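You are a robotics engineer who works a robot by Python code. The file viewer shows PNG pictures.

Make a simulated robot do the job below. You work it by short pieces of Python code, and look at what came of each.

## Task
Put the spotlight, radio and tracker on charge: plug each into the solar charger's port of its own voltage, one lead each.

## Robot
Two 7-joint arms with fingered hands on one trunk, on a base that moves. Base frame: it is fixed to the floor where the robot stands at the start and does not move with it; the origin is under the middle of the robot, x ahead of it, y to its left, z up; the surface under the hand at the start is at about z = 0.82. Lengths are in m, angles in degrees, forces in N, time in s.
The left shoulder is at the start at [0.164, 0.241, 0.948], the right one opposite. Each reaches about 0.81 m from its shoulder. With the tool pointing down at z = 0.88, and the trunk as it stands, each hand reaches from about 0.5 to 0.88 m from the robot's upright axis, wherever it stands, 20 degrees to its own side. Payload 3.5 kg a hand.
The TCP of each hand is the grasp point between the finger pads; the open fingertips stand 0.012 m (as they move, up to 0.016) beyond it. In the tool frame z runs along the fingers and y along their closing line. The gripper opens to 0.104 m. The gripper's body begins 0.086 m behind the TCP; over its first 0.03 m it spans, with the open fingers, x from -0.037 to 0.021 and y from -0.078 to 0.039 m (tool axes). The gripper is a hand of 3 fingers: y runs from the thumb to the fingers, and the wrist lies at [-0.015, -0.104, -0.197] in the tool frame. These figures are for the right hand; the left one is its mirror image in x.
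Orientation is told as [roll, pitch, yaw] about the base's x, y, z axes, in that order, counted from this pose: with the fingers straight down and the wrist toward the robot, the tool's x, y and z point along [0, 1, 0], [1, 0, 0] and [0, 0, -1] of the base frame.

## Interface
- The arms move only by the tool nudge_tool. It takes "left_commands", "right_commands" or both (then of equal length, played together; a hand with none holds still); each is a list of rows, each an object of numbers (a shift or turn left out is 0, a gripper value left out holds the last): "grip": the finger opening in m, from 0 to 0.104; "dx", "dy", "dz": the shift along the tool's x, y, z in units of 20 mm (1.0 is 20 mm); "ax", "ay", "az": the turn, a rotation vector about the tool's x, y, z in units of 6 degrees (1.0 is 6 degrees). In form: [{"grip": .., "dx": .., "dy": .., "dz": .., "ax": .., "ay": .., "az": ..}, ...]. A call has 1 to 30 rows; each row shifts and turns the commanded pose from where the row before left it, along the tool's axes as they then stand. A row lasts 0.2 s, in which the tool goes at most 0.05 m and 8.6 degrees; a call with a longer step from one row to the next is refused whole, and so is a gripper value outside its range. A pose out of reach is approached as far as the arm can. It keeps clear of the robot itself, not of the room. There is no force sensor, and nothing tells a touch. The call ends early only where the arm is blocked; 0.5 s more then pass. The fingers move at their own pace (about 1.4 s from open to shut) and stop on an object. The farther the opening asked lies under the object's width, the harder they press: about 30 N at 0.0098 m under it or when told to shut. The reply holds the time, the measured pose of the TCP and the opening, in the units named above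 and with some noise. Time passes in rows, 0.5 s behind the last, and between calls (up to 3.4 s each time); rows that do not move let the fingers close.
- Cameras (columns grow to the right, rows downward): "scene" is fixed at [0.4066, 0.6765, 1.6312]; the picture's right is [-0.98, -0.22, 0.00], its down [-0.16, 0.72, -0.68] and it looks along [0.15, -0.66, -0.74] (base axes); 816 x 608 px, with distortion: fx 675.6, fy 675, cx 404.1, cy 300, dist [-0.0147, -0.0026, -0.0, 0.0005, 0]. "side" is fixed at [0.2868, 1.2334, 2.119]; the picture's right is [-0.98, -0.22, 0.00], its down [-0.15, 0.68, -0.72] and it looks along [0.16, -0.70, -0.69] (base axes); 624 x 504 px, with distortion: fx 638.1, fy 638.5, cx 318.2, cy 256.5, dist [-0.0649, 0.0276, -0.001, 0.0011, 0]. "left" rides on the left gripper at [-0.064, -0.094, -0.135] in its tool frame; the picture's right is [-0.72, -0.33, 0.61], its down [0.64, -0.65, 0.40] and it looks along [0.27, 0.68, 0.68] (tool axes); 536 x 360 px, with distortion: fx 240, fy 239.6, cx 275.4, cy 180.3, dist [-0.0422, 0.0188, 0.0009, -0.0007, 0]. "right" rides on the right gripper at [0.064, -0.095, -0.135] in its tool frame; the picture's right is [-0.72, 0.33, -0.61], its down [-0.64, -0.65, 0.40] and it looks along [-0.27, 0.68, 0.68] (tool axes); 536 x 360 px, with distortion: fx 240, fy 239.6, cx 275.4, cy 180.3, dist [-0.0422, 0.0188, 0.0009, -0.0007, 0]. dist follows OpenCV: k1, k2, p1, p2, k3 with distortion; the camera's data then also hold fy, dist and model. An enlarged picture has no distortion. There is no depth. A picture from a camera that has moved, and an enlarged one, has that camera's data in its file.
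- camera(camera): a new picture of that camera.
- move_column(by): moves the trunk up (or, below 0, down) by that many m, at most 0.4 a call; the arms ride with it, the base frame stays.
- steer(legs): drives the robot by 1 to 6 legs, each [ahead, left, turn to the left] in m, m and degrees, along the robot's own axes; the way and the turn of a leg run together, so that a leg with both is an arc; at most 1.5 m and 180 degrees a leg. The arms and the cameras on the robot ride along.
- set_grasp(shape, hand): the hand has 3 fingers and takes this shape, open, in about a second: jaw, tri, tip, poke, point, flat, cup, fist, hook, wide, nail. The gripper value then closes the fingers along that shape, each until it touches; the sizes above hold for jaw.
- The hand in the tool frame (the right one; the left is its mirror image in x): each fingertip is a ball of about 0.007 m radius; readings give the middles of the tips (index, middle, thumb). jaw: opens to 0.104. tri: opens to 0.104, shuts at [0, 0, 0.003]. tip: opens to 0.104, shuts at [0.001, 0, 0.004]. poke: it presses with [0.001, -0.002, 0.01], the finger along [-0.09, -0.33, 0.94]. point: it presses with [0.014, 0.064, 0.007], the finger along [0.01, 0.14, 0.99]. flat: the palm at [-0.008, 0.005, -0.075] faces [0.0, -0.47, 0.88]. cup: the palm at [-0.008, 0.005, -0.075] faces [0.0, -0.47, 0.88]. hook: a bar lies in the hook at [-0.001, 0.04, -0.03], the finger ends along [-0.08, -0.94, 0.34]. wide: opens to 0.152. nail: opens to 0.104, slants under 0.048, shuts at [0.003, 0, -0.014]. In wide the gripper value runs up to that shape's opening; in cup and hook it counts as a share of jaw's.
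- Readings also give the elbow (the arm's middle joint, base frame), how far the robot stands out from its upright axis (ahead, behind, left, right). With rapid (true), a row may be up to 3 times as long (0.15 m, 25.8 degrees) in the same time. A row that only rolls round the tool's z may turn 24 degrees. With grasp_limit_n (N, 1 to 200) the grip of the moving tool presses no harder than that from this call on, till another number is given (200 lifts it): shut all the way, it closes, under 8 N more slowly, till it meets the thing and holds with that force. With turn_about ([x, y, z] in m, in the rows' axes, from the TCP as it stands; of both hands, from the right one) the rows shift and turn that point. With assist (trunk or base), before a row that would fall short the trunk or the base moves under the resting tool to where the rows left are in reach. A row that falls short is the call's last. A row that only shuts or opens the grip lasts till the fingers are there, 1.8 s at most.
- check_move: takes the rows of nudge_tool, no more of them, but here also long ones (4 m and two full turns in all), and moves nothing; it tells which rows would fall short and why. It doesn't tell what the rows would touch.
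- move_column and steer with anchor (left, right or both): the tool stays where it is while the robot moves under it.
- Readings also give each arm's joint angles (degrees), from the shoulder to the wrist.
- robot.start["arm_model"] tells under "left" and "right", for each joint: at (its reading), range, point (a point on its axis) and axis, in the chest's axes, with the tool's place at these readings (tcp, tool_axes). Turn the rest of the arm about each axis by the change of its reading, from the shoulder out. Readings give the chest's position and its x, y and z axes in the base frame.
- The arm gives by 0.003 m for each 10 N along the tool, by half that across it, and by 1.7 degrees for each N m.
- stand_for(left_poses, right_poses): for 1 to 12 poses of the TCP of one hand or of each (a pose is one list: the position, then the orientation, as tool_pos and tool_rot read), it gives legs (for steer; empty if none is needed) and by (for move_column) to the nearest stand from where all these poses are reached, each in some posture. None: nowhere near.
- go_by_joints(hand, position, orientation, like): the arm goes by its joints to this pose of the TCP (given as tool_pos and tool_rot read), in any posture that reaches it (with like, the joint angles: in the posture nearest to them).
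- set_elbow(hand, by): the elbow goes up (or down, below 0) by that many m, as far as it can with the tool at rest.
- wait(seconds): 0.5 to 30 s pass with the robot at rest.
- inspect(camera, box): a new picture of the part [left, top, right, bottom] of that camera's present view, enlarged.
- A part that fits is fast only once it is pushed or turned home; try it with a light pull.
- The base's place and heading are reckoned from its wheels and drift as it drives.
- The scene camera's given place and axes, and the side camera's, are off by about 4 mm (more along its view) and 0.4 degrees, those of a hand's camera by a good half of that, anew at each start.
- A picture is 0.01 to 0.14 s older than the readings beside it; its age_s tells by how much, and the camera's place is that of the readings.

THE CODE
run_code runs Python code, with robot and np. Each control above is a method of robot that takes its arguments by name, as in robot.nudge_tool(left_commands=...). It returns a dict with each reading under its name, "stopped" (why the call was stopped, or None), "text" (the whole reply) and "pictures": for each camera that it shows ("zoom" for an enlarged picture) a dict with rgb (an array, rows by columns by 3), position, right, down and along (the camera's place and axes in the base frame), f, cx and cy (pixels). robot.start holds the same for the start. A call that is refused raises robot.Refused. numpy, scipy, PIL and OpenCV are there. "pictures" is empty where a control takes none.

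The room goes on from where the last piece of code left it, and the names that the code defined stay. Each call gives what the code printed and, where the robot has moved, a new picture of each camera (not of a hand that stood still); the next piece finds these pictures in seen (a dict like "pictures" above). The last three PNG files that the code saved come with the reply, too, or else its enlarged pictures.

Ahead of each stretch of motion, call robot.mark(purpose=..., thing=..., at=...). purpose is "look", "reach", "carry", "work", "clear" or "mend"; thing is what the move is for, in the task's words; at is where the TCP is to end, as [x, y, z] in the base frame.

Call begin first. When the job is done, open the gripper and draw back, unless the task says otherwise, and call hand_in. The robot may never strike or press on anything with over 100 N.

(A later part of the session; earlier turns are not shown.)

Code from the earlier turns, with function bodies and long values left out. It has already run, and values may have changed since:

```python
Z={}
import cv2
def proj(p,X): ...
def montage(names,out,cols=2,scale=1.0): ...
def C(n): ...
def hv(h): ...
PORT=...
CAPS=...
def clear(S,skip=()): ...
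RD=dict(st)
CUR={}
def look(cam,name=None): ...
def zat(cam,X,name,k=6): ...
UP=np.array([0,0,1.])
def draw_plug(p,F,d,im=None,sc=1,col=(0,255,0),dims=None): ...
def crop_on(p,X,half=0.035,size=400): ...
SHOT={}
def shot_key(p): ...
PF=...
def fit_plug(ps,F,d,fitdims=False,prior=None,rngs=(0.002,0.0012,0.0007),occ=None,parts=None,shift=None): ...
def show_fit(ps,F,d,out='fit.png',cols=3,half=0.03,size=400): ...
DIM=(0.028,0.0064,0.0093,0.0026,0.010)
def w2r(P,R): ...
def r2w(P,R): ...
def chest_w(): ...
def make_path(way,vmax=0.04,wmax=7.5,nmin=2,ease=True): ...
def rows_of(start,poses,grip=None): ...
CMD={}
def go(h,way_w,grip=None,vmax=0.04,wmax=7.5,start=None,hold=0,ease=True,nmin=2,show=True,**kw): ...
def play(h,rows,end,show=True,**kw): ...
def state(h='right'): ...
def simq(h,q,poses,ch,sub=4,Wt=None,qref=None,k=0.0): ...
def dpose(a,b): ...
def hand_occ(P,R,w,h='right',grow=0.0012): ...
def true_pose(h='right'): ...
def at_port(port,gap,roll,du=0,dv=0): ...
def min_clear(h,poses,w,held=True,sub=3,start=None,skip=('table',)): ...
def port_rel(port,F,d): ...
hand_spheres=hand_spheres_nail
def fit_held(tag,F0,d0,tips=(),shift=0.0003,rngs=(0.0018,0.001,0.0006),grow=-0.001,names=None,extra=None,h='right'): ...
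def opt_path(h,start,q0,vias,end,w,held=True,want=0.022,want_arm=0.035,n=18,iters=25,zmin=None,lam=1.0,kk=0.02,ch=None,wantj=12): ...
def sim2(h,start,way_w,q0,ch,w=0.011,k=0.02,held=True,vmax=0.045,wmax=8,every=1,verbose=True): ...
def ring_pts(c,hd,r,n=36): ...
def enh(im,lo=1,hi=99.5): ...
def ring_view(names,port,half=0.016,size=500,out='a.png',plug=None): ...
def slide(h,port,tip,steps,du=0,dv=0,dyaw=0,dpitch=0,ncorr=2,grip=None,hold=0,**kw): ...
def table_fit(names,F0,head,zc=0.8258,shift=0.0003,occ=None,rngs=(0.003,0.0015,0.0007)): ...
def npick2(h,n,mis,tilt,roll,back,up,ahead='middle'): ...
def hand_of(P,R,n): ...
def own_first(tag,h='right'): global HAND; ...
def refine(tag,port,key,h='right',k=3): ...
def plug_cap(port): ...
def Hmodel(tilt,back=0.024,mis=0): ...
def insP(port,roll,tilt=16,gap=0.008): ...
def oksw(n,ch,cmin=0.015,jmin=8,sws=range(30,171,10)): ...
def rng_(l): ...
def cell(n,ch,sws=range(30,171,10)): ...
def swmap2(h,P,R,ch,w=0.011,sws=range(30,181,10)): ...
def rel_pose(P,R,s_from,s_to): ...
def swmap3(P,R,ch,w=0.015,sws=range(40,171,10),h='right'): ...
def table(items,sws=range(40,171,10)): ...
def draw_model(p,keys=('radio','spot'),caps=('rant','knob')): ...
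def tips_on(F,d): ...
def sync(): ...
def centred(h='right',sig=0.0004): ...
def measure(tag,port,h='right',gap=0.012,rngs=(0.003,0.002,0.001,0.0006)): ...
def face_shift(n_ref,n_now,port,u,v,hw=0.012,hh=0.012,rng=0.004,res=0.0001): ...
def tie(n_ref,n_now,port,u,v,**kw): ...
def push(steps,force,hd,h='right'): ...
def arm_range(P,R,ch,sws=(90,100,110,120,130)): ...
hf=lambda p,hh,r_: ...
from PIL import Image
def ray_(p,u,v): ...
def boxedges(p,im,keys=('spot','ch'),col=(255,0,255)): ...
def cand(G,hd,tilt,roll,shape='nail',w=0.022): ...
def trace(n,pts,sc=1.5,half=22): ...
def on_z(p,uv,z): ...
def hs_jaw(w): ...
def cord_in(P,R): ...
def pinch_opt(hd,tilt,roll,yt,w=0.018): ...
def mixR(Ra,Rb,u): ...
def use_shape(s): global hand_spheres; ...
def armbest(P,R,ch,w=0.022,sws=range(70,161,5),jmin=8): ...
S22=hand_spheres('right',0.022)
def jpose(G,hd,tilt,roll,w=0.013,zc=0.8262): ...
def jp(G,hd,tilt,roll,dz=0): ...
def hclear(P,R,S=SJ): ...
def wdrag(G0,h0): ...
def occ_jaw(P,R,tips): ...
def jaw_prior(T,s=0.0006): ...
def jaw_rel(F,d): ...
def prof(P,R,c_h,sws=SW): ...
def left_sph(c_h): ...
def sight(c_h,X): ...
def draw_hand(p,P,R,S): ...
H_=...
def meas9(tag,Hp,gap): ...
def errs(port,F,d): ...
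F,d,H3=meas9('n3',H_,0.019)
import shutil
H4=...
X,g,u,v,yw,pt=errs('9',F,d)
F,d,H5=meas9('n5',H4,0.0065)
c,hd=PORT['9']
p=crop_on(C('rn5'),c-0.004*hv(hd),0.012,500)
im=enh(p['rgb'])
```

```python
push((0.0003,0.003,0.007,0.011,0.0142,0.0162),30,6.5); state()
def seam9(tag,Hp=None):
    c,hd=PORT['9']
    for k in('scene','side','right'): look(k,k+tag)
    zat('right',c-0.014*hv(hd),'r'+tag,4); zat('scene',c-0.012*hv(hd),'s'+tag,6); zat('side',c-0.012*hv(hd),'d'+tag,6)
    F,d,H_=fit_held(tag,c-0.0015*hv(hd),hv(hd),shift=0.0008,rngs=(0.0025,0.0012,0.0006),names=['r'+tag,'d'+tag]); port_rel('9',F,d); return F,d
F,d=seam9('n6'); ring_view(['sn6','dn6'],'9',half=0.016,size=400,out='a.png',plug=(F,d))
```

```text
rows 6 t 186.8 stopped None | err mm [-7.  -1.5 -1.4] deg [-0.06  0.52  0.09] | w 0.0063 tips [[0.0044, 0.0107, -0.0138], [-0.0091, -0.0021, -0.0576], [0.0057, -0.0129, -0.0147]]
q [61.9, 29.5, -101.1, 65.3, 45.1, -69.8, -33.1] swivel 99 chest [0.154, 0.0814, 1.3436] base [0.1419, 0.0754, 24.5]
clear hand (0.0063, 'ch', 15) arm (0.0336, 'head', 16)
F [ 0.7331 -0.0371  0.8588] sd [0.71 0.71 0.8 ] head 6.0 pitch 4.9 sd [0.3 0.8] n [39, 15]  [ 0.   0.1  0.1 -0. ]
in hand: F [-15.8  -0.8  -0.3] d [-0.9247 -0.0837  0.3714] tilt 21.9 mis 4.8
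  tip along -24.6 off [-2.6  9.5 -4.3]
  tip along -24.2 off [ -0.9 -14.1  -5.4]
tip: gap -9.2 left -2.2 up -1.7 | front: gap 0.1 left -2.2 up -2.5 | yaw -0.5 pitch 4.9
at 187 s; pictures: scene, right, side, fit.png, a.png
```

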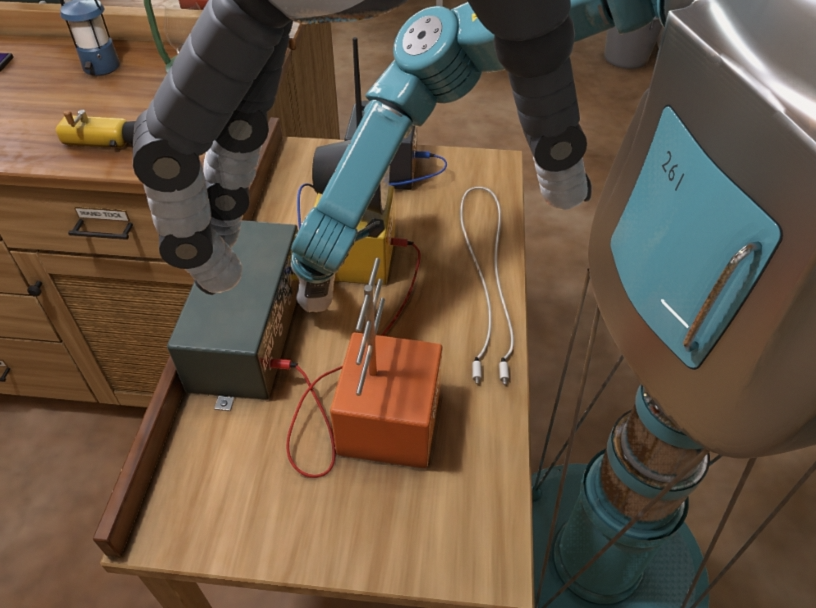

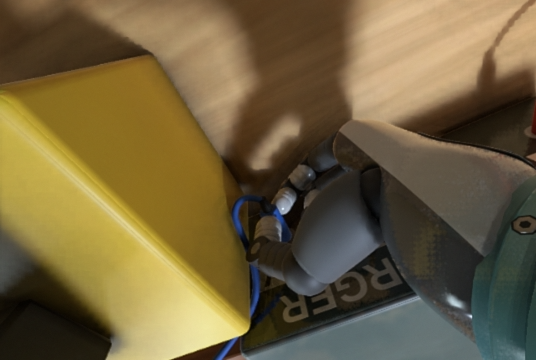

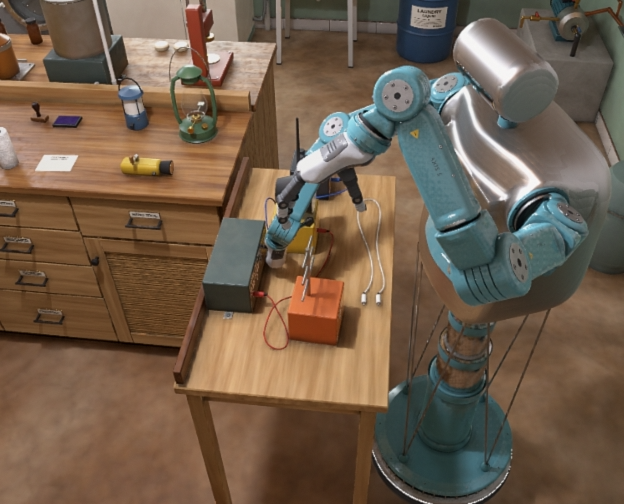

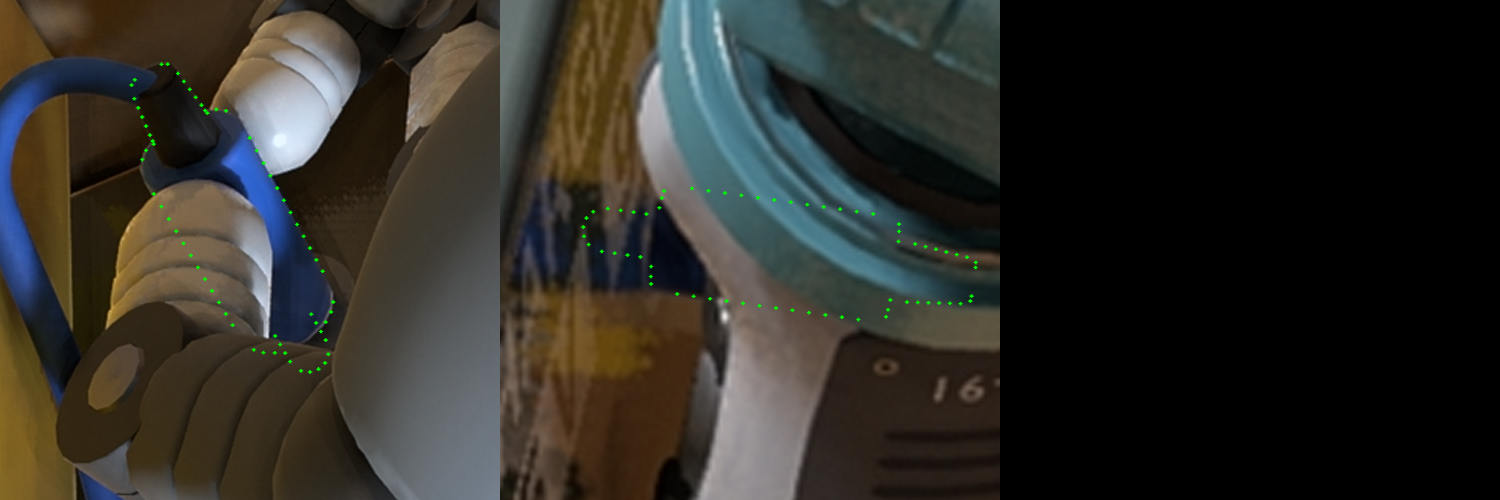

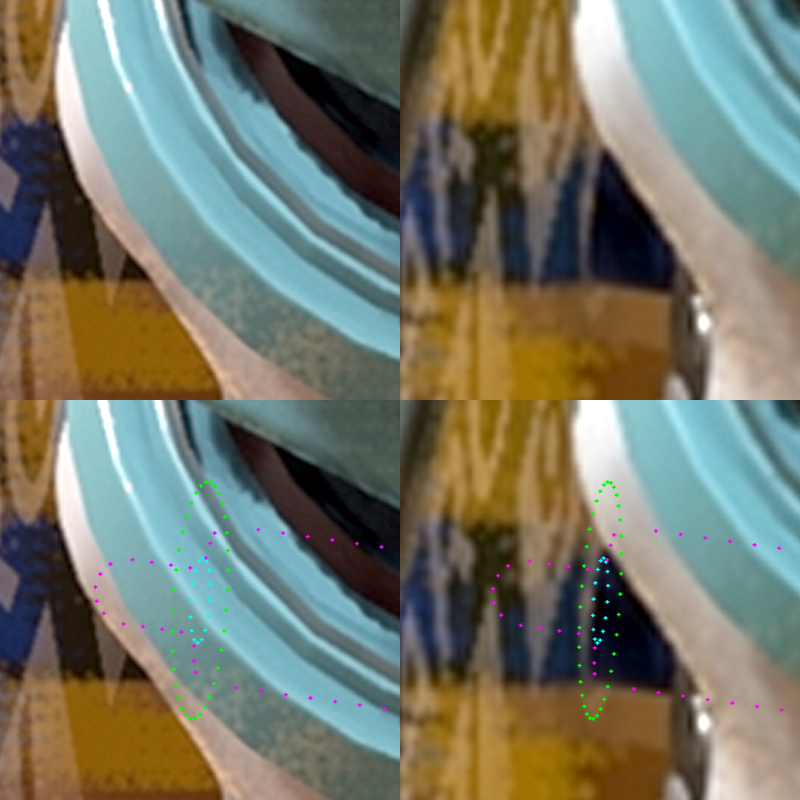

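```python
push((-0.0035,-0.008,-0.0115,-0.0135),3,6.5); state()
F,d=seam9('n7'); ring_view(['sn7','dn7'],'9',half=0.016,size=400,out='a.png',plug=(F,d))
```

```text
rows 4 t 187.9 stopped None | err mm [ 4.2 -1.8 -1.1] deg [-0.   -0.04  0.15] | w 0.0062 tips [[0.0027, 0.0102, -0.0127], [-0.0078, -0.0027, -0.0564], [0.0025, -0.0125, -0.0149]]
q [61.8, 30.9, -101.1, 68.3, 43.8, -70.7, -31.3] swivel 99 chest [0.1557, 0.0813, 1.3441] base [0.1421, 0.0754, 24.6]
clear hand (0.004, 'spot', 22) arm (0.032, 'head', 16)
F [ 0.7331 -0.0364  0.8599] sd [0.7  0.71 0.77] head 9.0 pitch 0.7 sd [0.2 0.6] n [40, 16]  [-0.   0.1  0.   0.1]
in hand: F [-18.3   0.   -0.7] d [-0.9303  0.0131  0.3667] tilt 21.5 mis -0.8
  tip along -23.8 off [-1.1 10.5 -3.3]
  tip along -24.7 off [ -2.2 -12.2  -5.1]
tip: gap -9.3 left -1.1 up -1.3 | front: gap 0.0 left -1.5 up -1.4 | yaw 2.5 pitch 0.7
at 188 s; pictures: scene, right, side, fit.png, a.png
```

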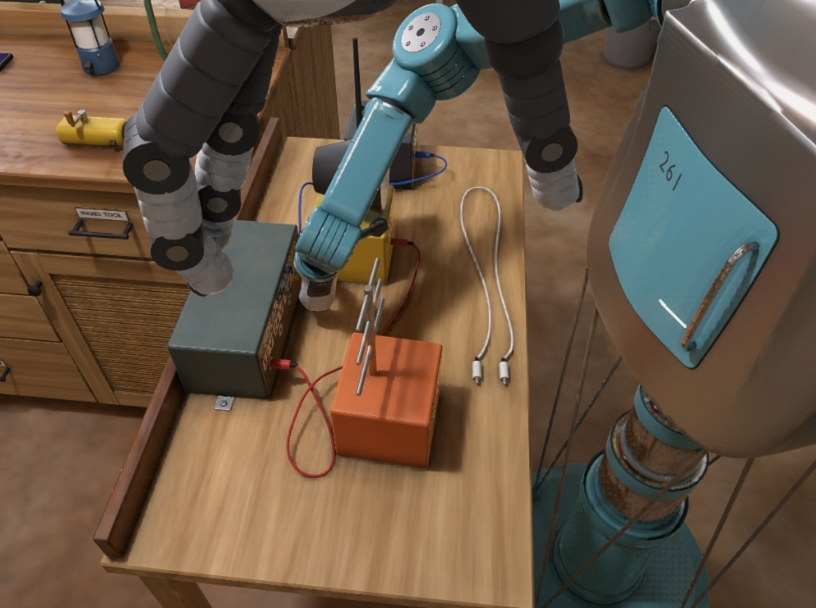

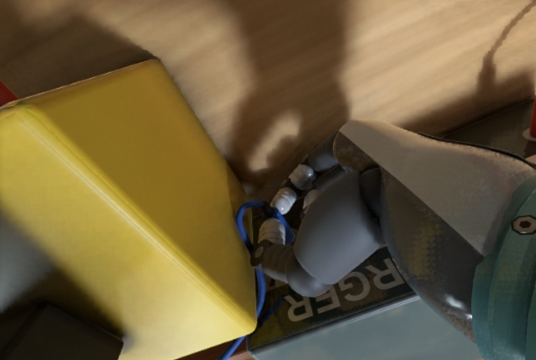

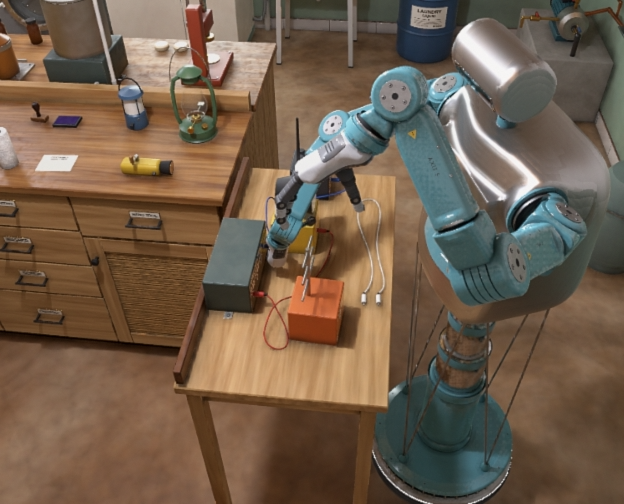

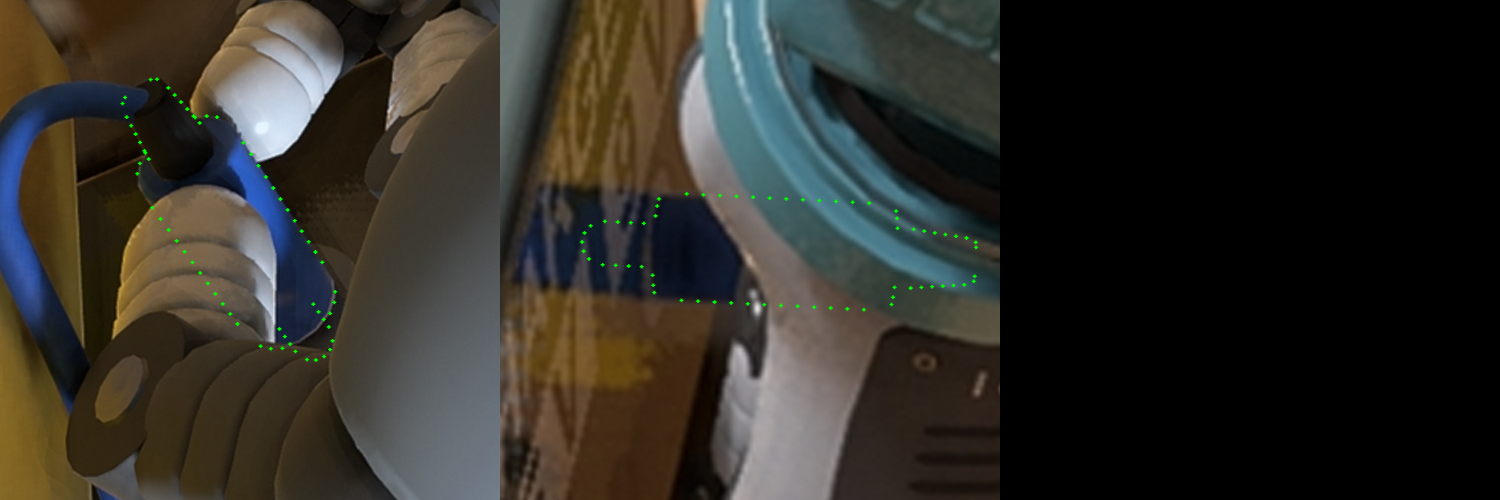

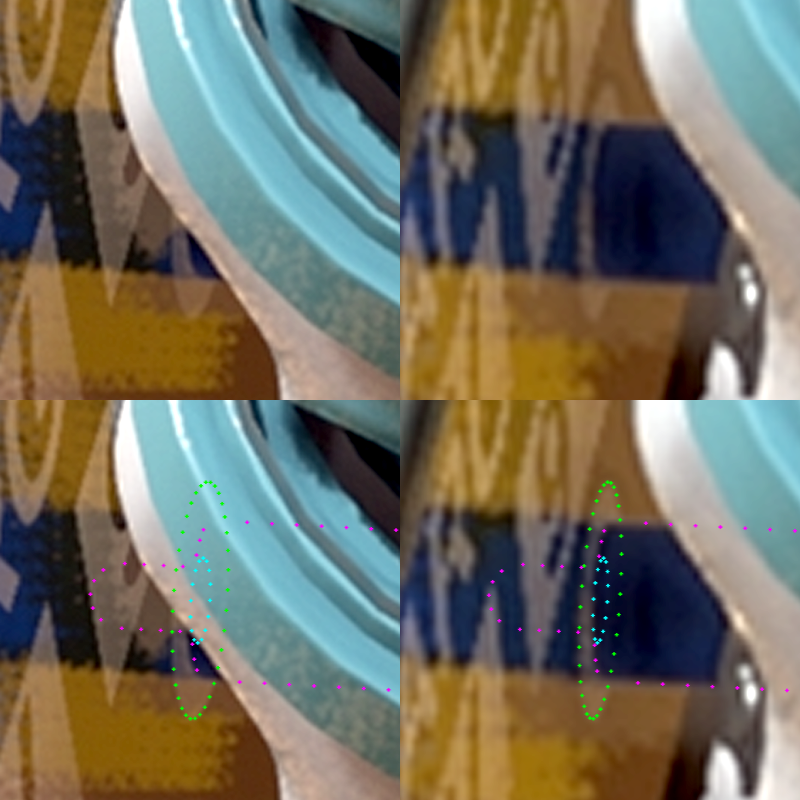

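```python
CAPS['p9']=plug_cap('9'); print(CAPS.keys())
for k in('scene','side'): look(k)
for n in('wh1','wh2'):
    F0,h0=PF[n]; Xc=np.array(F0)-0.014*hv(h0); zat('scene',Xc,'s_'+n,7); zat('side',Xc,'d_'+n,7)
    print(n,PF[n]); Fw,hw=table_fit(['s_'+n,'d_'+n],F0,h0,shift=0.0003,rngs=(0.002,0.001,0.0007)); shutil.copy('fit.png',n+'.png')
ch=chest_w(); q0=RD['right_joint angles']; S_=r2w(*CMD['right'])
for tilt in (18,21):
    Pw=npick2('right','wh1',0,tilt,0,0.0238,0.0005); print(tilt,hclear(*Pw,S22),swmap3(*Pw,ch,0.022,range(50,131,10))[0])
Pw=npick2('right','wh1',0,21,0,0.0238,0.0005); WA=(Pw[0]+0.022*UP,Pw[1])
S_b=(S_[0]+0.002*hv(6.5)-0.016*S_[1][:,2],S_[1])
vias=[(S_b[0]+np.array([-0.025,0.02,0.025]),mixR(S_[1],WA[1],0.15)),(np.array([0.57,0.02,0.90]),mixR(S_[1],WA[1],0.5)),(np.array([0.46,0.05,0.885]),mixR(S_[1],WA[1],0.88))]
qb=simq('right',q0,[S_b],ch)[-1]
ww=opt_path('right',S_b,qb,vias,WA,0.021,held=False,want=0.025,want_arm=0.035,iters=20,zmin=0.845)
qe=sim2('right',S_,[S_b]+ww,q0,ch,w=0.021,held=False,vmax=0.042,wmax=8.2)
qe=sim2('right',WA,[Pw],qe,ch,w=0.021,held=False,vmax=0.02,wmax=8.2,every=5)
```

```text
dict_keys(['rant', 'mast', 'a1', 'a2', 'a3', 'knob', 'pSpot', 'p12', 'pRadio', 'p9'])
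wh1 (array([0.4228, 0.0879, 0.8259]), 100.17526659982272)
F [0.4232 0.0877 0.8258] sd [0.21 0.37 0.3 ] head 99.7 pitch -0.2 sd [0.1 0.2] n [62, 65]  [-0. -0.  0.  0.]
wh2 (array([0.3836, 0.0809, 0.8259]), 100.14364293819081)
F [0.384  0.0807 0.8258] sd [0.21 0.37 0.3 ] head 100.1 pitch -0.2 sd [0.1 0.2] n [65, 65]  [-0.   0.1  0.  -0. ]
18 (0.0257, 'tr', 38)   26/27/88   28/34/81   29/40/74   29/40/67   27/40/60   26/38/53   25/27/47   22/16/41   17/6 /36 
21 (0.0313, 'tr', 38)   30/28/87   31/35/80   32/37/73   33/37/66   32/36/59   29/34/52   30/28/46   26/17/40   21/7 /35 
0 [ 0.71  -0.036  0.862] hand 8 p90 | sw98 arm 27a2 self 203 jm 43 [  63   30 -102   70   44  -72  -30]
1 [ 0.699 -0.02   0.872] hand 24 p90 | sw97 arm 24a2 self 208 jm 42 [  64   31 -101   74   47  -73  -32]
2 [ 0.691 -0.012  0.877] hand 31 spot22 | sw97 arm 33a1 self 217 jm 45 [  66   34 -101   78   53  -70  -39]
3 [ 0.677 -0.004  0.882] hand 37 spot22 | sw97 arm 39a1 self 225 jm 47 [  67   37 -100   83   58  -68  -45]
4 [0.657 0.004 0.888] hand 40 tr28 | sw97 arm 40a1 self 233 jm 47 [  68   40 -100   88   61  -66  -50]
5 [0.634 0.011 0.893] hand 38 a329 | sw97 arm 44a1 self 241 jm 46 [  68   43 -101   94   64  -64  -56]
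6 [0.609 0.017 0.897] hand 28 a329 | sw97 arm 52a1 self 236 jm 44 [  68   46 -101  100   67  -62  -61]
7 [0.584 0.023 0.899] hand 31 a329 | sw97 arm 62a1 self 224 jm 41 [  68   48 -101  103   70  -60  -67]
8 [0.56  0.03  0.898] hand 39 head41 | sw97 arm 68a1 self 202 jm 38 [  68   49 -102  106   74  -58  -75]
9 [0.536 0.036 0.892] hand 36 head41 | sw98 arm 65head self 184 jm 38 [  67   49 -102  106   79  -55  -84]
10 [0.512 0.043 0.883] hand 34 head41 | sw98 arm 58head self 167 jm 38 [  65   49 -103  106   84  -54  -93]
11 [0.488 0.05  0.873] hand 34 head41 | sw98 arm 51head self 154 jm 40 [  62   47 -103  104   89  -53 -103]
12 [0.465 0.057 0.862] hand 37 head41 | sw97 arm 44head self 144 jm 43 [  60   45 -102  101   95  -53 -114]
13 [0.442 0.065 0.848] hand 43 a340 | sw96 arm 38head self 140 jm 46 [  57   42 -101   97  100  -55 -125]
14 [0.429 0.07  0.839] hand 35 a340 | sw94 arm 35head self 140 jm 41 [  55   40 -101   93  103  -56 -131]
15 [0.424 0.072 0.835] hand 33 a340 | sw94 arm 34head self 140 jm 38 [  54   39 -100   92  104  -57 -134]
0 [0.424 0.072 0.832] hand 33 a340 | sw94 arm 33head self 142 jm 38 [  53   39 -100   91  104  -57 -134]
3 [0.424 0.072 0.813] hand 31 tr38 | sw93 arm 31head self 153 jm 35 [  51   37  -99   87  104  -57 -137]
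at 188 s; pictures: wh1.png, fit.png, wh2.png
```

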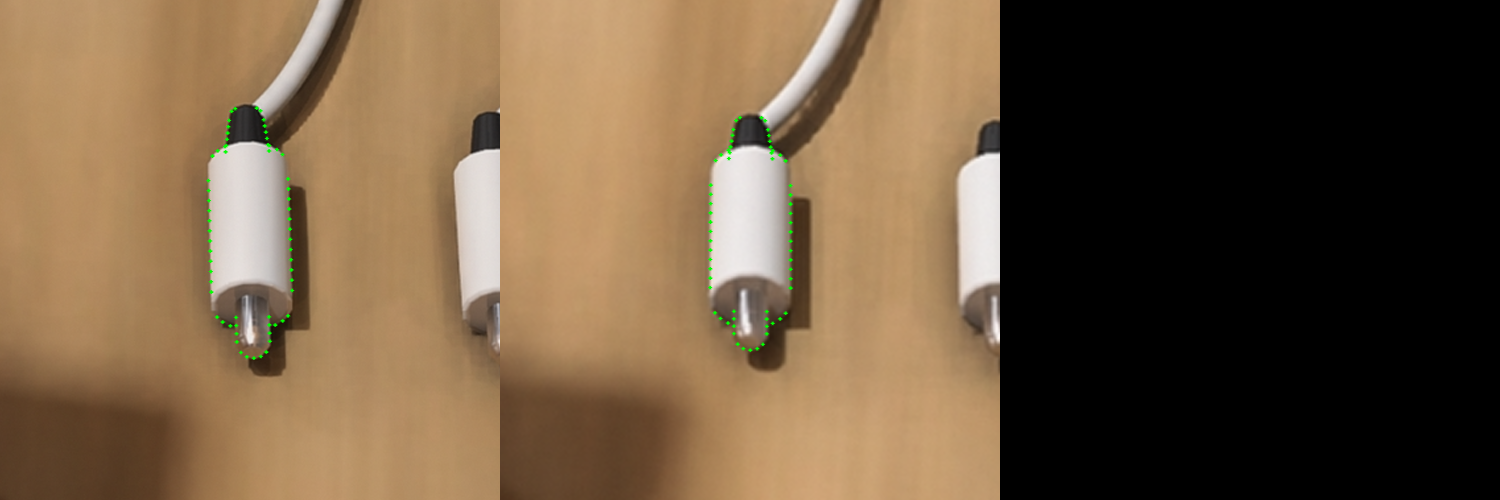

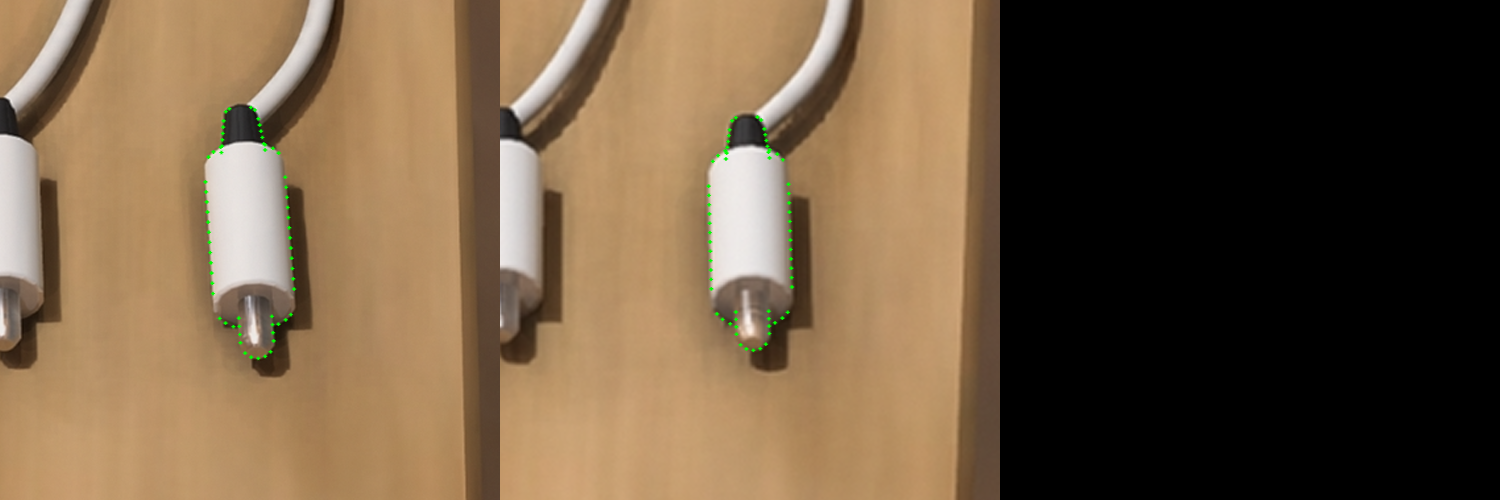

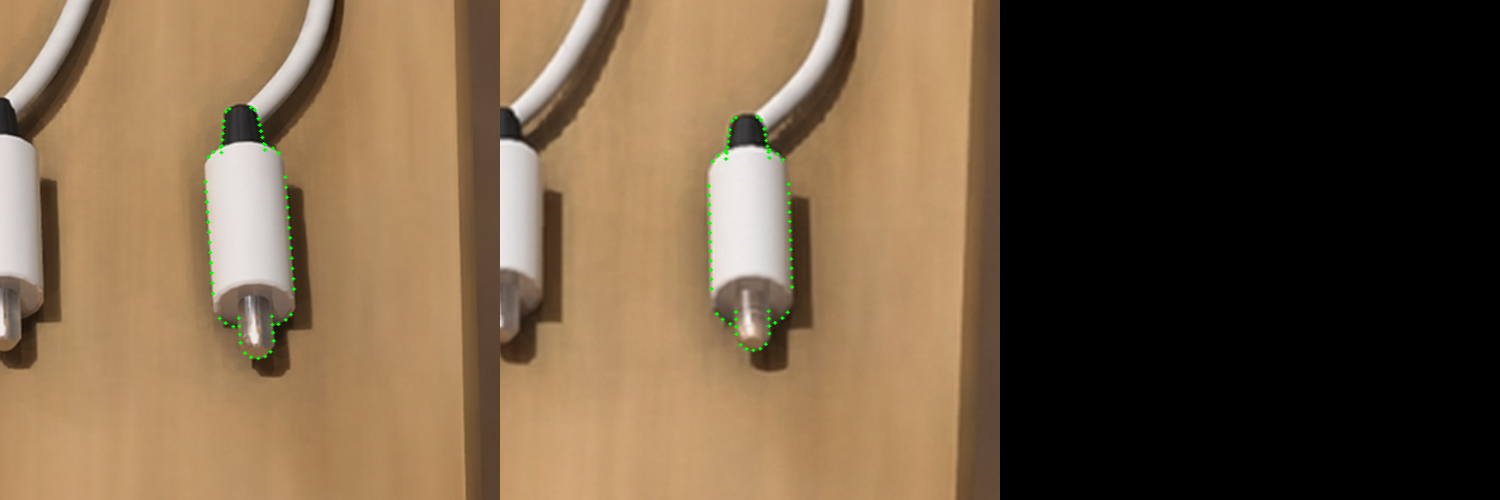

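```python
PF['wh1']=(np.array([0.423,0.0878,0.8258]),100.0); Pw=npick2('right','wh1',0,21,0,0.0238,0.0005); WA=(Pw[0]+0.022*UP-0.0012*hv(190),Pw[1])
S_b=(S_[0]-0.016*S_[1][:,2]+0.001*hv(6.5),S_[1]); way=[S_b]+ww[:-1]+[WA]
poses=make_path([CMD['right']]+[w2r(*w) for w in way],0.042,8.2); rows=[{'grip':0.020}]+rows_of(CMD['right'],poses); t=robot.check_move(right_commands=rows)['text']; print(len(rows),t)
print(min_clear('right',[r2w(*p) for p in poses],0.02,held=False,start=S_,skip=()))
if t.startswith('every'):
    robot.mark(purpose='clear',thing='blue plug in the 9 V port',at=[float(v) for v in S_b[0]])
    play('right',rows[:1],CMD['right'])
    robot.mark(purpose='reach',thing='first plug of the white lead',at=[float(v) for v in Pw[0]])
    play('right',rows[1:],poses[-1]); state()
    for k in('scene','side','right'): look(k,k+'w1')
    Fw,hw=PF['wh1']; Xc=Fw-0.014*hv(hw); zat('right',Xc,'rw1',3); zat('scene',Xc,'sw1',7); zat('side',Xc,'dw1',7)
    P,R=true_pose(); print(dpose((P,R),WA))
    F4,h4=table_fit(['rw1','sw1','dw1'],Fw,hw,shift=0.001,occ=hand_occ(P,R,0.02,grow=-0.001)); tips_on(F4,hv(h4))
    c,hd=PORT['9']; zat('scene',c-0.015*hv(hd),'s9f',6); zat('side',c-0.015*hv(hd),'d9f',6)
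    F,d,_,qs=fit_plug([C('s9f'),C('d9f')],c-0.0005*hv(hd),hv(hd),shift=0.0003,rngs=(0.002,0.001,0.0006)); show_fit(qs,F,d,out='a.png',half=0.04,size=500); port_rel('9',F,d)
```

```text
17 every row is in reach
right fingertips at the last pose, as now bent (base frame): [[0.423, 0.056, 0.847], [0.437, 0.052, 0.892], [0.446, 0.06, 0.849]]
3table5 10table5 22table5 33spot22 40tr28 38a329 28a329 28a329 34a329 36head41 34head41 33head41 34head41 32table0 23table0 20table0
rows 1 t 188.9 stopped None | err mm [ 2.3 -2.5 -0.9] deg [-0.02  0.14 -0.11] | w 0.0199 tips [[0.0018, 0.0169, -0.0142], [-0.007, -0.0029, -0.048], [0.0014, -0.0185, -0.0153]]
q [61.8, 30.9, -101.2, 68.6, 43.8, -70.9, -31.1] swivel 99 chest [0.1544, 0.0811, 1.3432] base [0.142, 0.0754, 24.6]
rows 16 t 192.5 stopped None | err mm [-1.  -2.1 -0.2] deg [0.13 0.43 0.25] | w 0.0206 tips [[0.0018, 0.0169, -0.0142], [-0.0073, -0.0047, -0.048], [0.0014, -0.0185, -0.0153]]
q [51.3, 40.2, -96.5, 92.1, 102.2, -59.4, -133.8] swivel 91 chest [0.1545, 0.0811, 1.3429] base [0.142, 0.0754, 24.6]
clear hand (0.0353, 'a3', 40) arm (0.0335, 'head', 15)
[-0.34 -3.24  0.41  0.15  0.26  0.19]
F [0.4238 0.0867 0.8258] sd [0.62 0.88 0.29] head 99.6 pitch -0.4 sd [0.1 0.2] n [36, 64, 65]  [-0.1  0.5 -0.4 -1.  -0.4 -0.8]
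  along -24.7 left 18.2 up 22.5
  along -24.3 left -17.2 up 23.6
F [ 0.7343 -0.0381  0.8583] sd [0.73 1.79 1.85] head 12.4 pitch 3.6 sd [0.6 0.6] n [60, 60]  [ 0.1 -0.  -0.1  0. ]
tip: gap -10.2 left -2.3 up -2.4 | front: gap -1.0 left -3.3 up -3.0 | yaw 5.9 pitch 3.6
at 193 s; pictures: scene, right, side, fit.png, a.png
```

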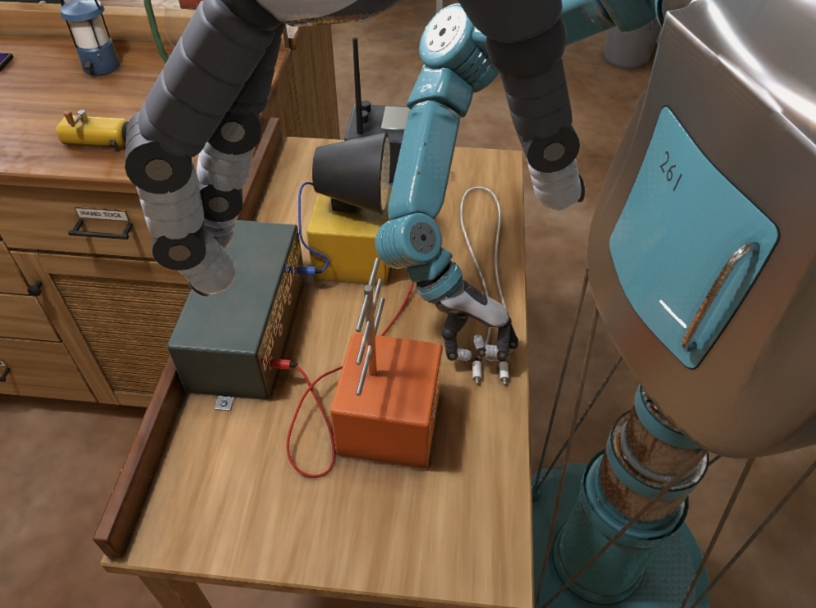

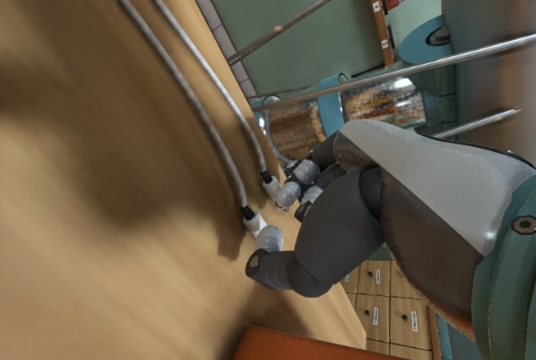

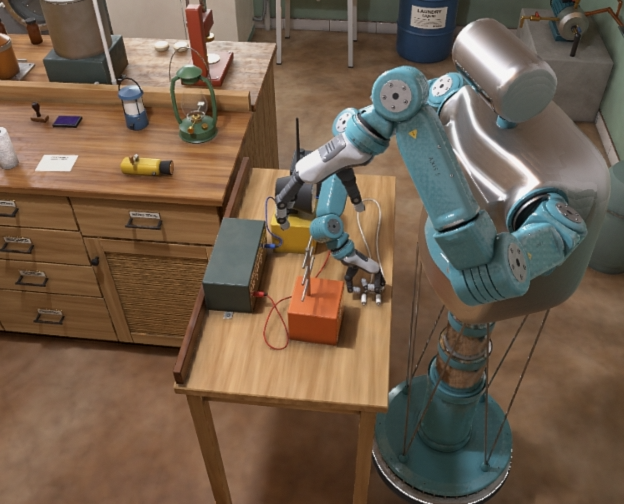

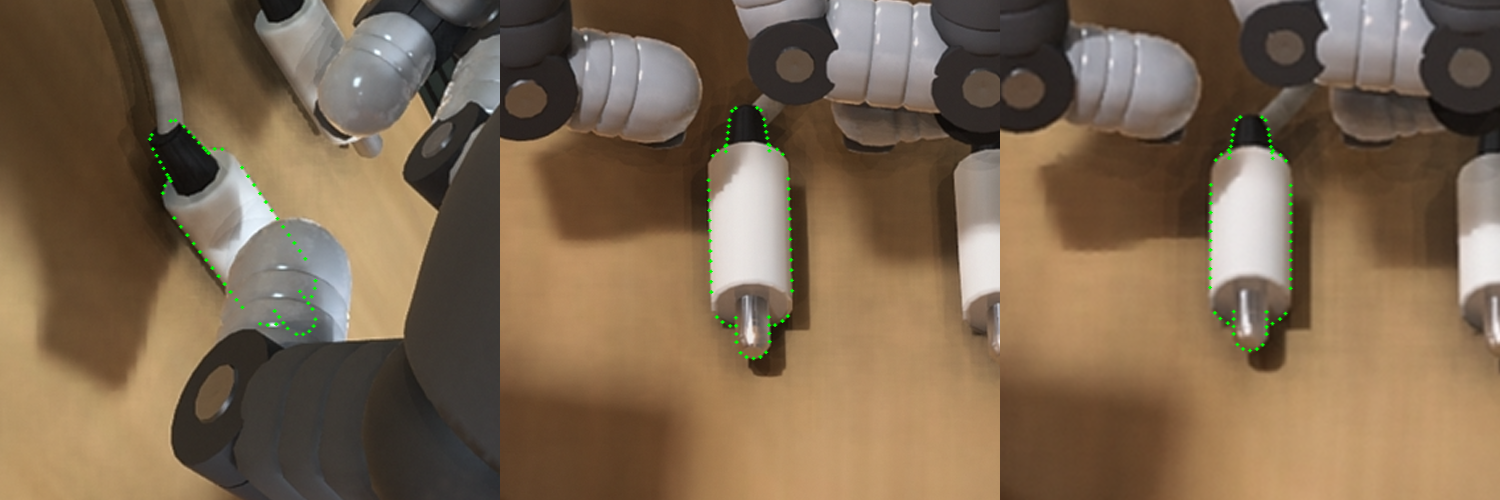

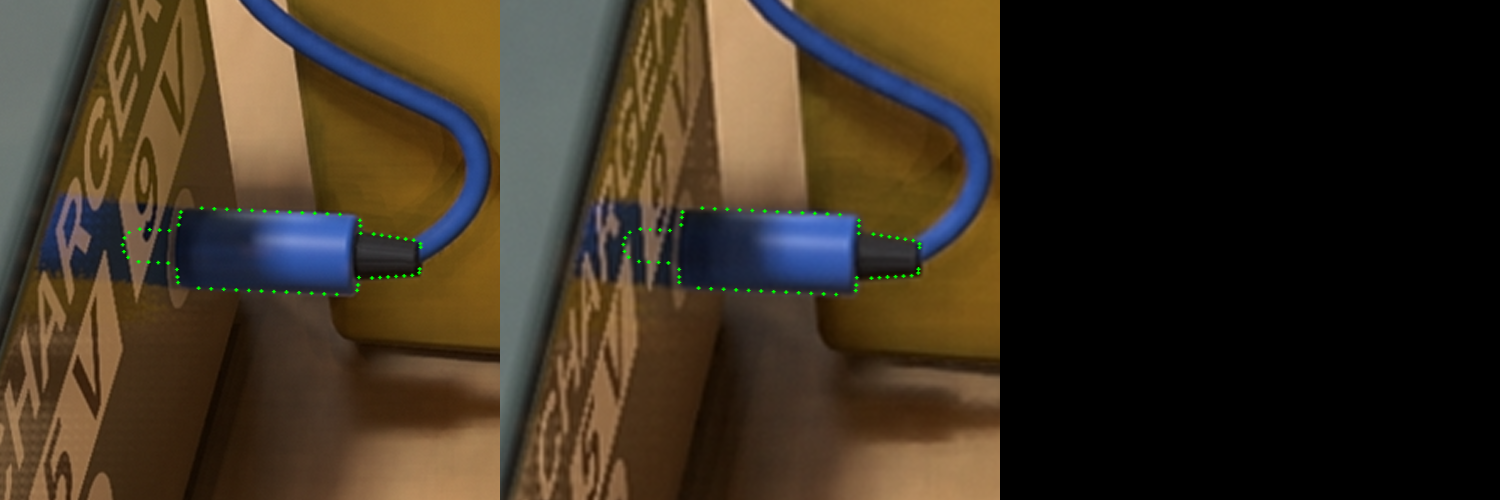

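```python
P,R=r2w(*CMD['right']); Pe=P-0.0226*UP-0.0016*hv(190)+0.0007*hv(100)
go('right',[(Pe,R)],vmax=0.012,grasp_limit_n=5); state()
for k in('scene','side','right'): look(k,k+'w2')
zat('right',Xc,'rw2',3); zat('scene',Xc,'sw2',7); zat('side',Xc,'dw2',7); P,R=true_pose()
F5,h5=table_fit(['rw2','sw2','dw2'],F4,h4,shift=0.001,occ=hand_occ(P,R,0.02,grow=-0.001)); tips_on(F5,hv(h5)); print(dpose((P,R),r2w(*CMD['right'])))
CAPS['bc']=([0.683,-0.043,0.865],[0.72,-0.056,0.885],0.004)
HAND=Hmodel(21,0.0238); ch=chest_w(); S11=hand_spheres('right',0.011)
for roll in (25,30,35,40,45,50):
    a=at_port('5',0.019,roll); b=at_port('5',-0.003,roll); print(roll,clear(np.c_[S11[:,:3]@a[1].T+a[0],S11[:,3]]),clear(np.c_[S11[:,:3]@b[1].T+b[0],S11[:,3]],('ch',)),clear(np.c_[S11[:,:3]@b[1].T+b[0],S11[:,3]]),swmap3(*a,ch,0.012,range(70,121,10))[0])
```

```text
rows 5 t 193.7 stopped None | err mm [ 0.4 -2.1  1.9] deg [0.13 0.43 0.15] | w 0.0205 tips [[0.0029, 0.017, -0.0141], [-0.0073, -0.0047, -0.048], [0.0014, -0.0185, -0.0153]]
q [49.2, 37.7, -96.0, 86.5, 102.8, -59.3, -137.2] swivel 91 chest [0.1542, 0.081, 1.343] base [0.142, 0.0754, 24.6]
clear hand (0.0322, 'a3', 40) arm (0.0298, 'head', 15)
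F [0.424  0.0872 0.8259] sd [0.61 0.75 0.31] head 99.6 pitch -0.6 sd [0.1 0.2] n [45, 45, 49]  [-0.3  0.2 -0.7 -0.7 -0.7 -0.4]
  along -23.5 left 15.3 up 1.3
  along -22.3 left -20.2 up 2.7
[ 1.02 -1.11  2.28  0.14  0.31  0.05]
25 (0.0174, 'head', 41) (0.0128, 'head', 41) (0.0054, 'ch', 15)   -3/59/56    2/61/51   10/61/46   20/48/40   29/35/34   36/22/28 
30 (0.0271, 'table', 2) (0.0246, 'head', 41) (0.0054, 'ch', 15)    6/55/60   10/60/55   19/60/50   29/47/45   40/34/39   48/22/34 
35 (0.0246, 'table', 2) (0.0246, 'table', 2) (0.0054, 'ch', 15)   10/51/64   16/55/60   25/58/55   36/45/50   49/33/45   59/21/39 
40 (0.0221, 'table', 2) (0.0221, 'table', 2) (0.0054, 'ch', 15)   17/46/69   22/51/64   31/55/60   43/44/55   45/32/49   44/21/44 
45 (0.0178, 'table', 5) (0.0178, 'table', 5) (0.0054, 'ch', 15)   21/43/72   27/46/69   33/51/64   33/43/59   32/32/54   31/21/49 
50 (0.0133, 'table', 5) (0.0133, 'table', 5) (0.0054, 'ch', 15)   26/39/76   25/43/72   24/47/68   22/42/64   21/31/59   20/20/53
at 194 s; pictures: scene, right, side, fit.png
```

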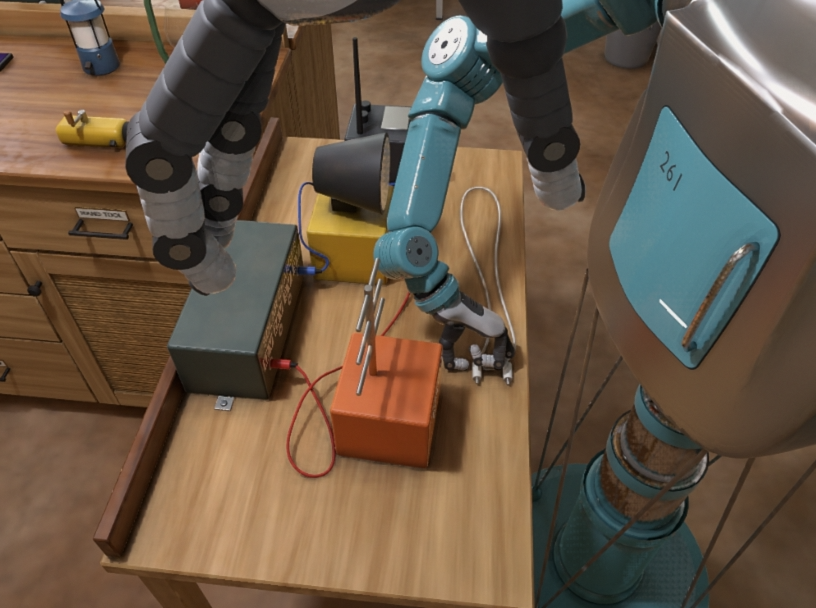

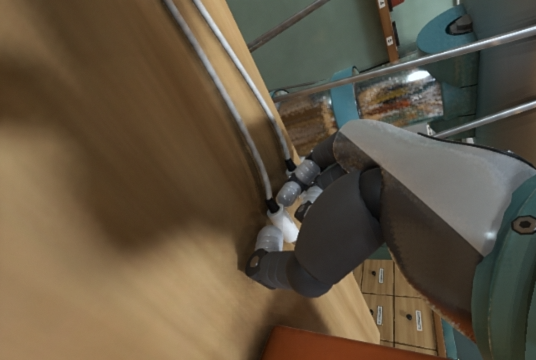

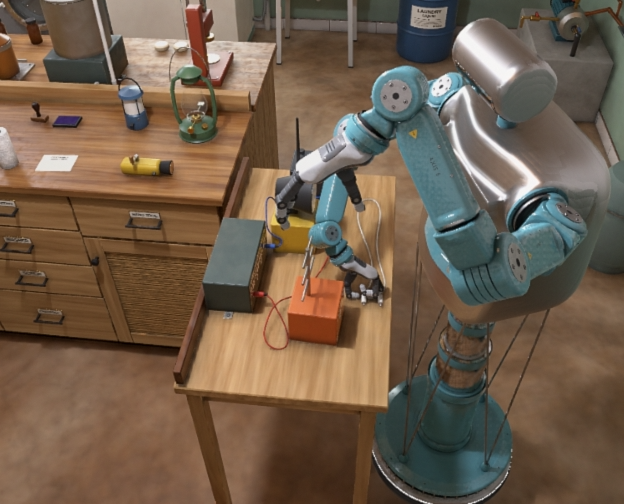

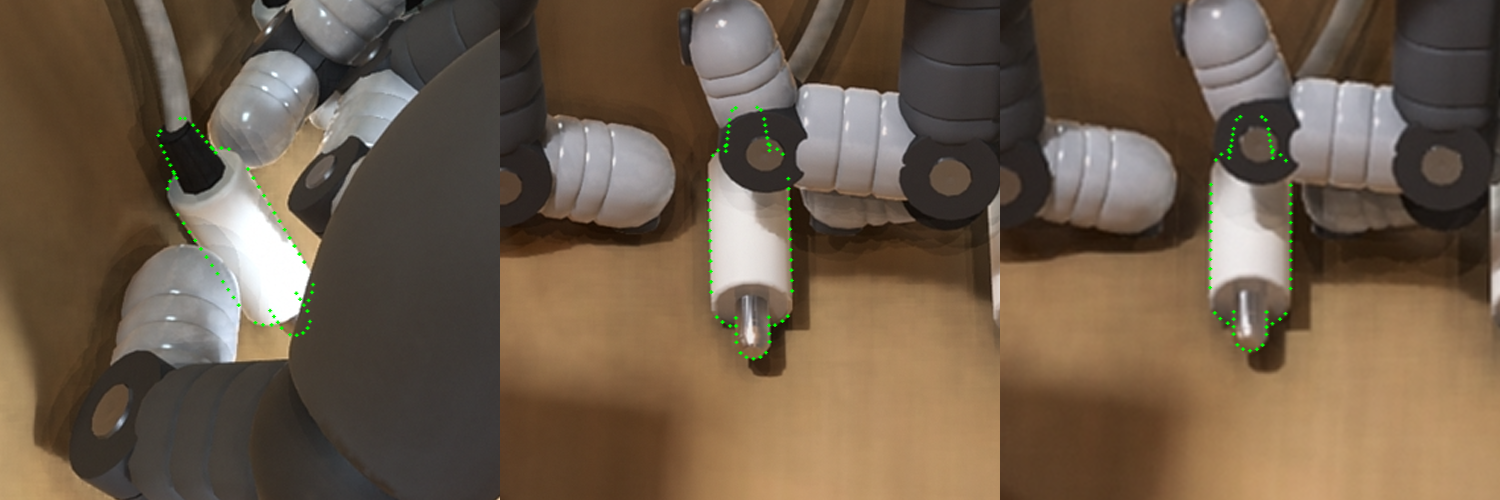

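```python
S_=r2w(*CMD['right']); Sc=(S_[0]+0.002*hv(190)-0.0007*hv(100),S_[1]); HAND=Hmodel(21,0.0238); E5=at_port('5',0.019,40,du=0.001,dv=0.002)
vias=[(Sc[0]+np.array([0.012,0.0,0.03]),mixR(Sc[1],E5[1],0.08)),(np.array([0.55,0.045,0.866]),mixR(Sc[1],E5[1],0.55)),(np.array([0.655,0.025,0.86]),mixR(Sc[1],E5[1],0.92))]
w5=opt_path('right',Sc,RD['right_joint angles'],vias,E5,0.011,held=True,want=0.022,want_arm=0.035,iters=20,zmin=0.842)
qe=sim2('right',Sc,w5,RD['right_joint angles'],chest_w(),w=0.011,vmax=0.04,wmax=8.2)
poses=make_path([w2r(*Sc)]+[w2r(*w) for w in w5],0.04,8.2); t=robot.check_move(right_commands=rows_of(CMD['right'],[w2r(*Sc)]+poses))['text']; print(len(poses),t)
for p_ in poses: Pw_,Rw_=r2w(*p_); dd_=Rw_@HAND[1]; print(np.round(Pw_+Rw_@HAND[0],3),'hd %.0f pitch %.0f'%(np.degrees(np.arctan2(dd_[1],dd_[0])),np.degrees(np.arcsin(dd_[2]))))
```

```text
0 [0.429 0.071 0.817] hand 34 tr38 | sw91 arm 32head self 153 jm 38 [  50   39  -96   89  101  -58 -134]
1 [0.44  0.068 0.83 ] hand 38 tr43 | sw92 arm 35head self 148 jm 47 [  51   42  -97   94   97  -55 -125]
2 [0.457 0.064 0.844] hand 29 tr43 | sw93 arm 40head self 147 jm 45 [  53   45  -97   99   92  -52 -114]
3 [0.475 0.059 0.855] hand 30 tr43 | sw94 arm 44head self 153 jm 41 [  55   47  -97  103   87  -50 -104]
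4 [0.495 0.055 0.864] hand 36 tr43 | sw94 arm 48head self 162 jm 39 [ 57  49 -97 105  82 -49 -93]
5 [0.515 0.05  0.872] hand 38 tr17 | sw95 arm 51head self 175 jm 38 [ 58  50 -97 106  76 -49 -83]
6 [0.536 0.045 0.877] hand 36 tr18 | sw95 arm 54head self 191 jm 37 [ 59  51 -97 107  71 -49 -73]
7 [0.557 0.041 0.878] hand 33 tr19 | sw95 arm 53head self 204 jm 38 [ 60  50 -97 106  66 -50 -64]
8 [0.579 0.037 0.878] hand 28 a329 | sw94 arm 51head self 213 jm 40 [ 60  49 -96 104  62 -51 -56]
9 [0.602 0.032 0.874] hand 26 a329 | sw94 arm 47head self 224 jm 44 [ 61  48 -96 100  58 -53 -48]
10 [0.625 0.028 0.87 ] hand 23 tr28 | sw94 arm 43head self 233 jm 48 [ 61  45 -96  96  55 -54 -42]
11 [0.649 0.024 0.865] hand 24 tr28 | sw94 arm 40head self 234 jm 51 [ 61  43 -96  91  53 -56 -36]
12 [0.672 0.021 0.859] hand 28 ch43 | sw94 arm 38head self 226 jm 51 [ 61  39 -96  84  51 -57 -30]
13 [0.686 0.019 0.856] hand 14 ch43 | sw94 arm 38head self 220 jm 51 [ 62  37 -96  80  50 -58 -27]
14 [0.691 0.018 0.855] hand 10 ch43 | sw95 arm 38head self 219 jm 51 [ 62  36 -96  78  50 -58 -26]
15 every row is in reach
right fingertips at the last pose, as now bent (base frame): [[0.687, 0.027, 0.853], [0.684, 0.033, 0.894], [0.69, 0.001, 0.876]]
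[0.427 0.088 0.827] hd 98 pitch -1
[0.44  0.085 0.84 ] hd 93 pitch -2
[0.458 0.081 0.853] hd 86 pitch -4
[0.478 0.077 0.864] hd 79 pitch -5
[0.499 0.072 0.873] hd 72 pitch -7
[0.521 0.067 0.88 ] hd 64 pitch -7
[0.544 0.061 0.885] hd 57 pitch -8
[0.567 0.056 0.886] hd 49 pitch -8
[0.59  0.051 0.885] hd 42 pitch -7
[0.614 0.046 0.882] hd 34 pitch -6
[0.639 0.04  0.877] hd 27 pitch -5
[0.663 0.035 0.872] hd 20 pitch -4
[0.688 0.03  0.867] hd 12 pitch -2
[0.702 0.027 0.864] hd 8 pitch -0
[0.707 0.026 0.863] hd 6 pitch -0
at 194 s; pictures: scene, side
```

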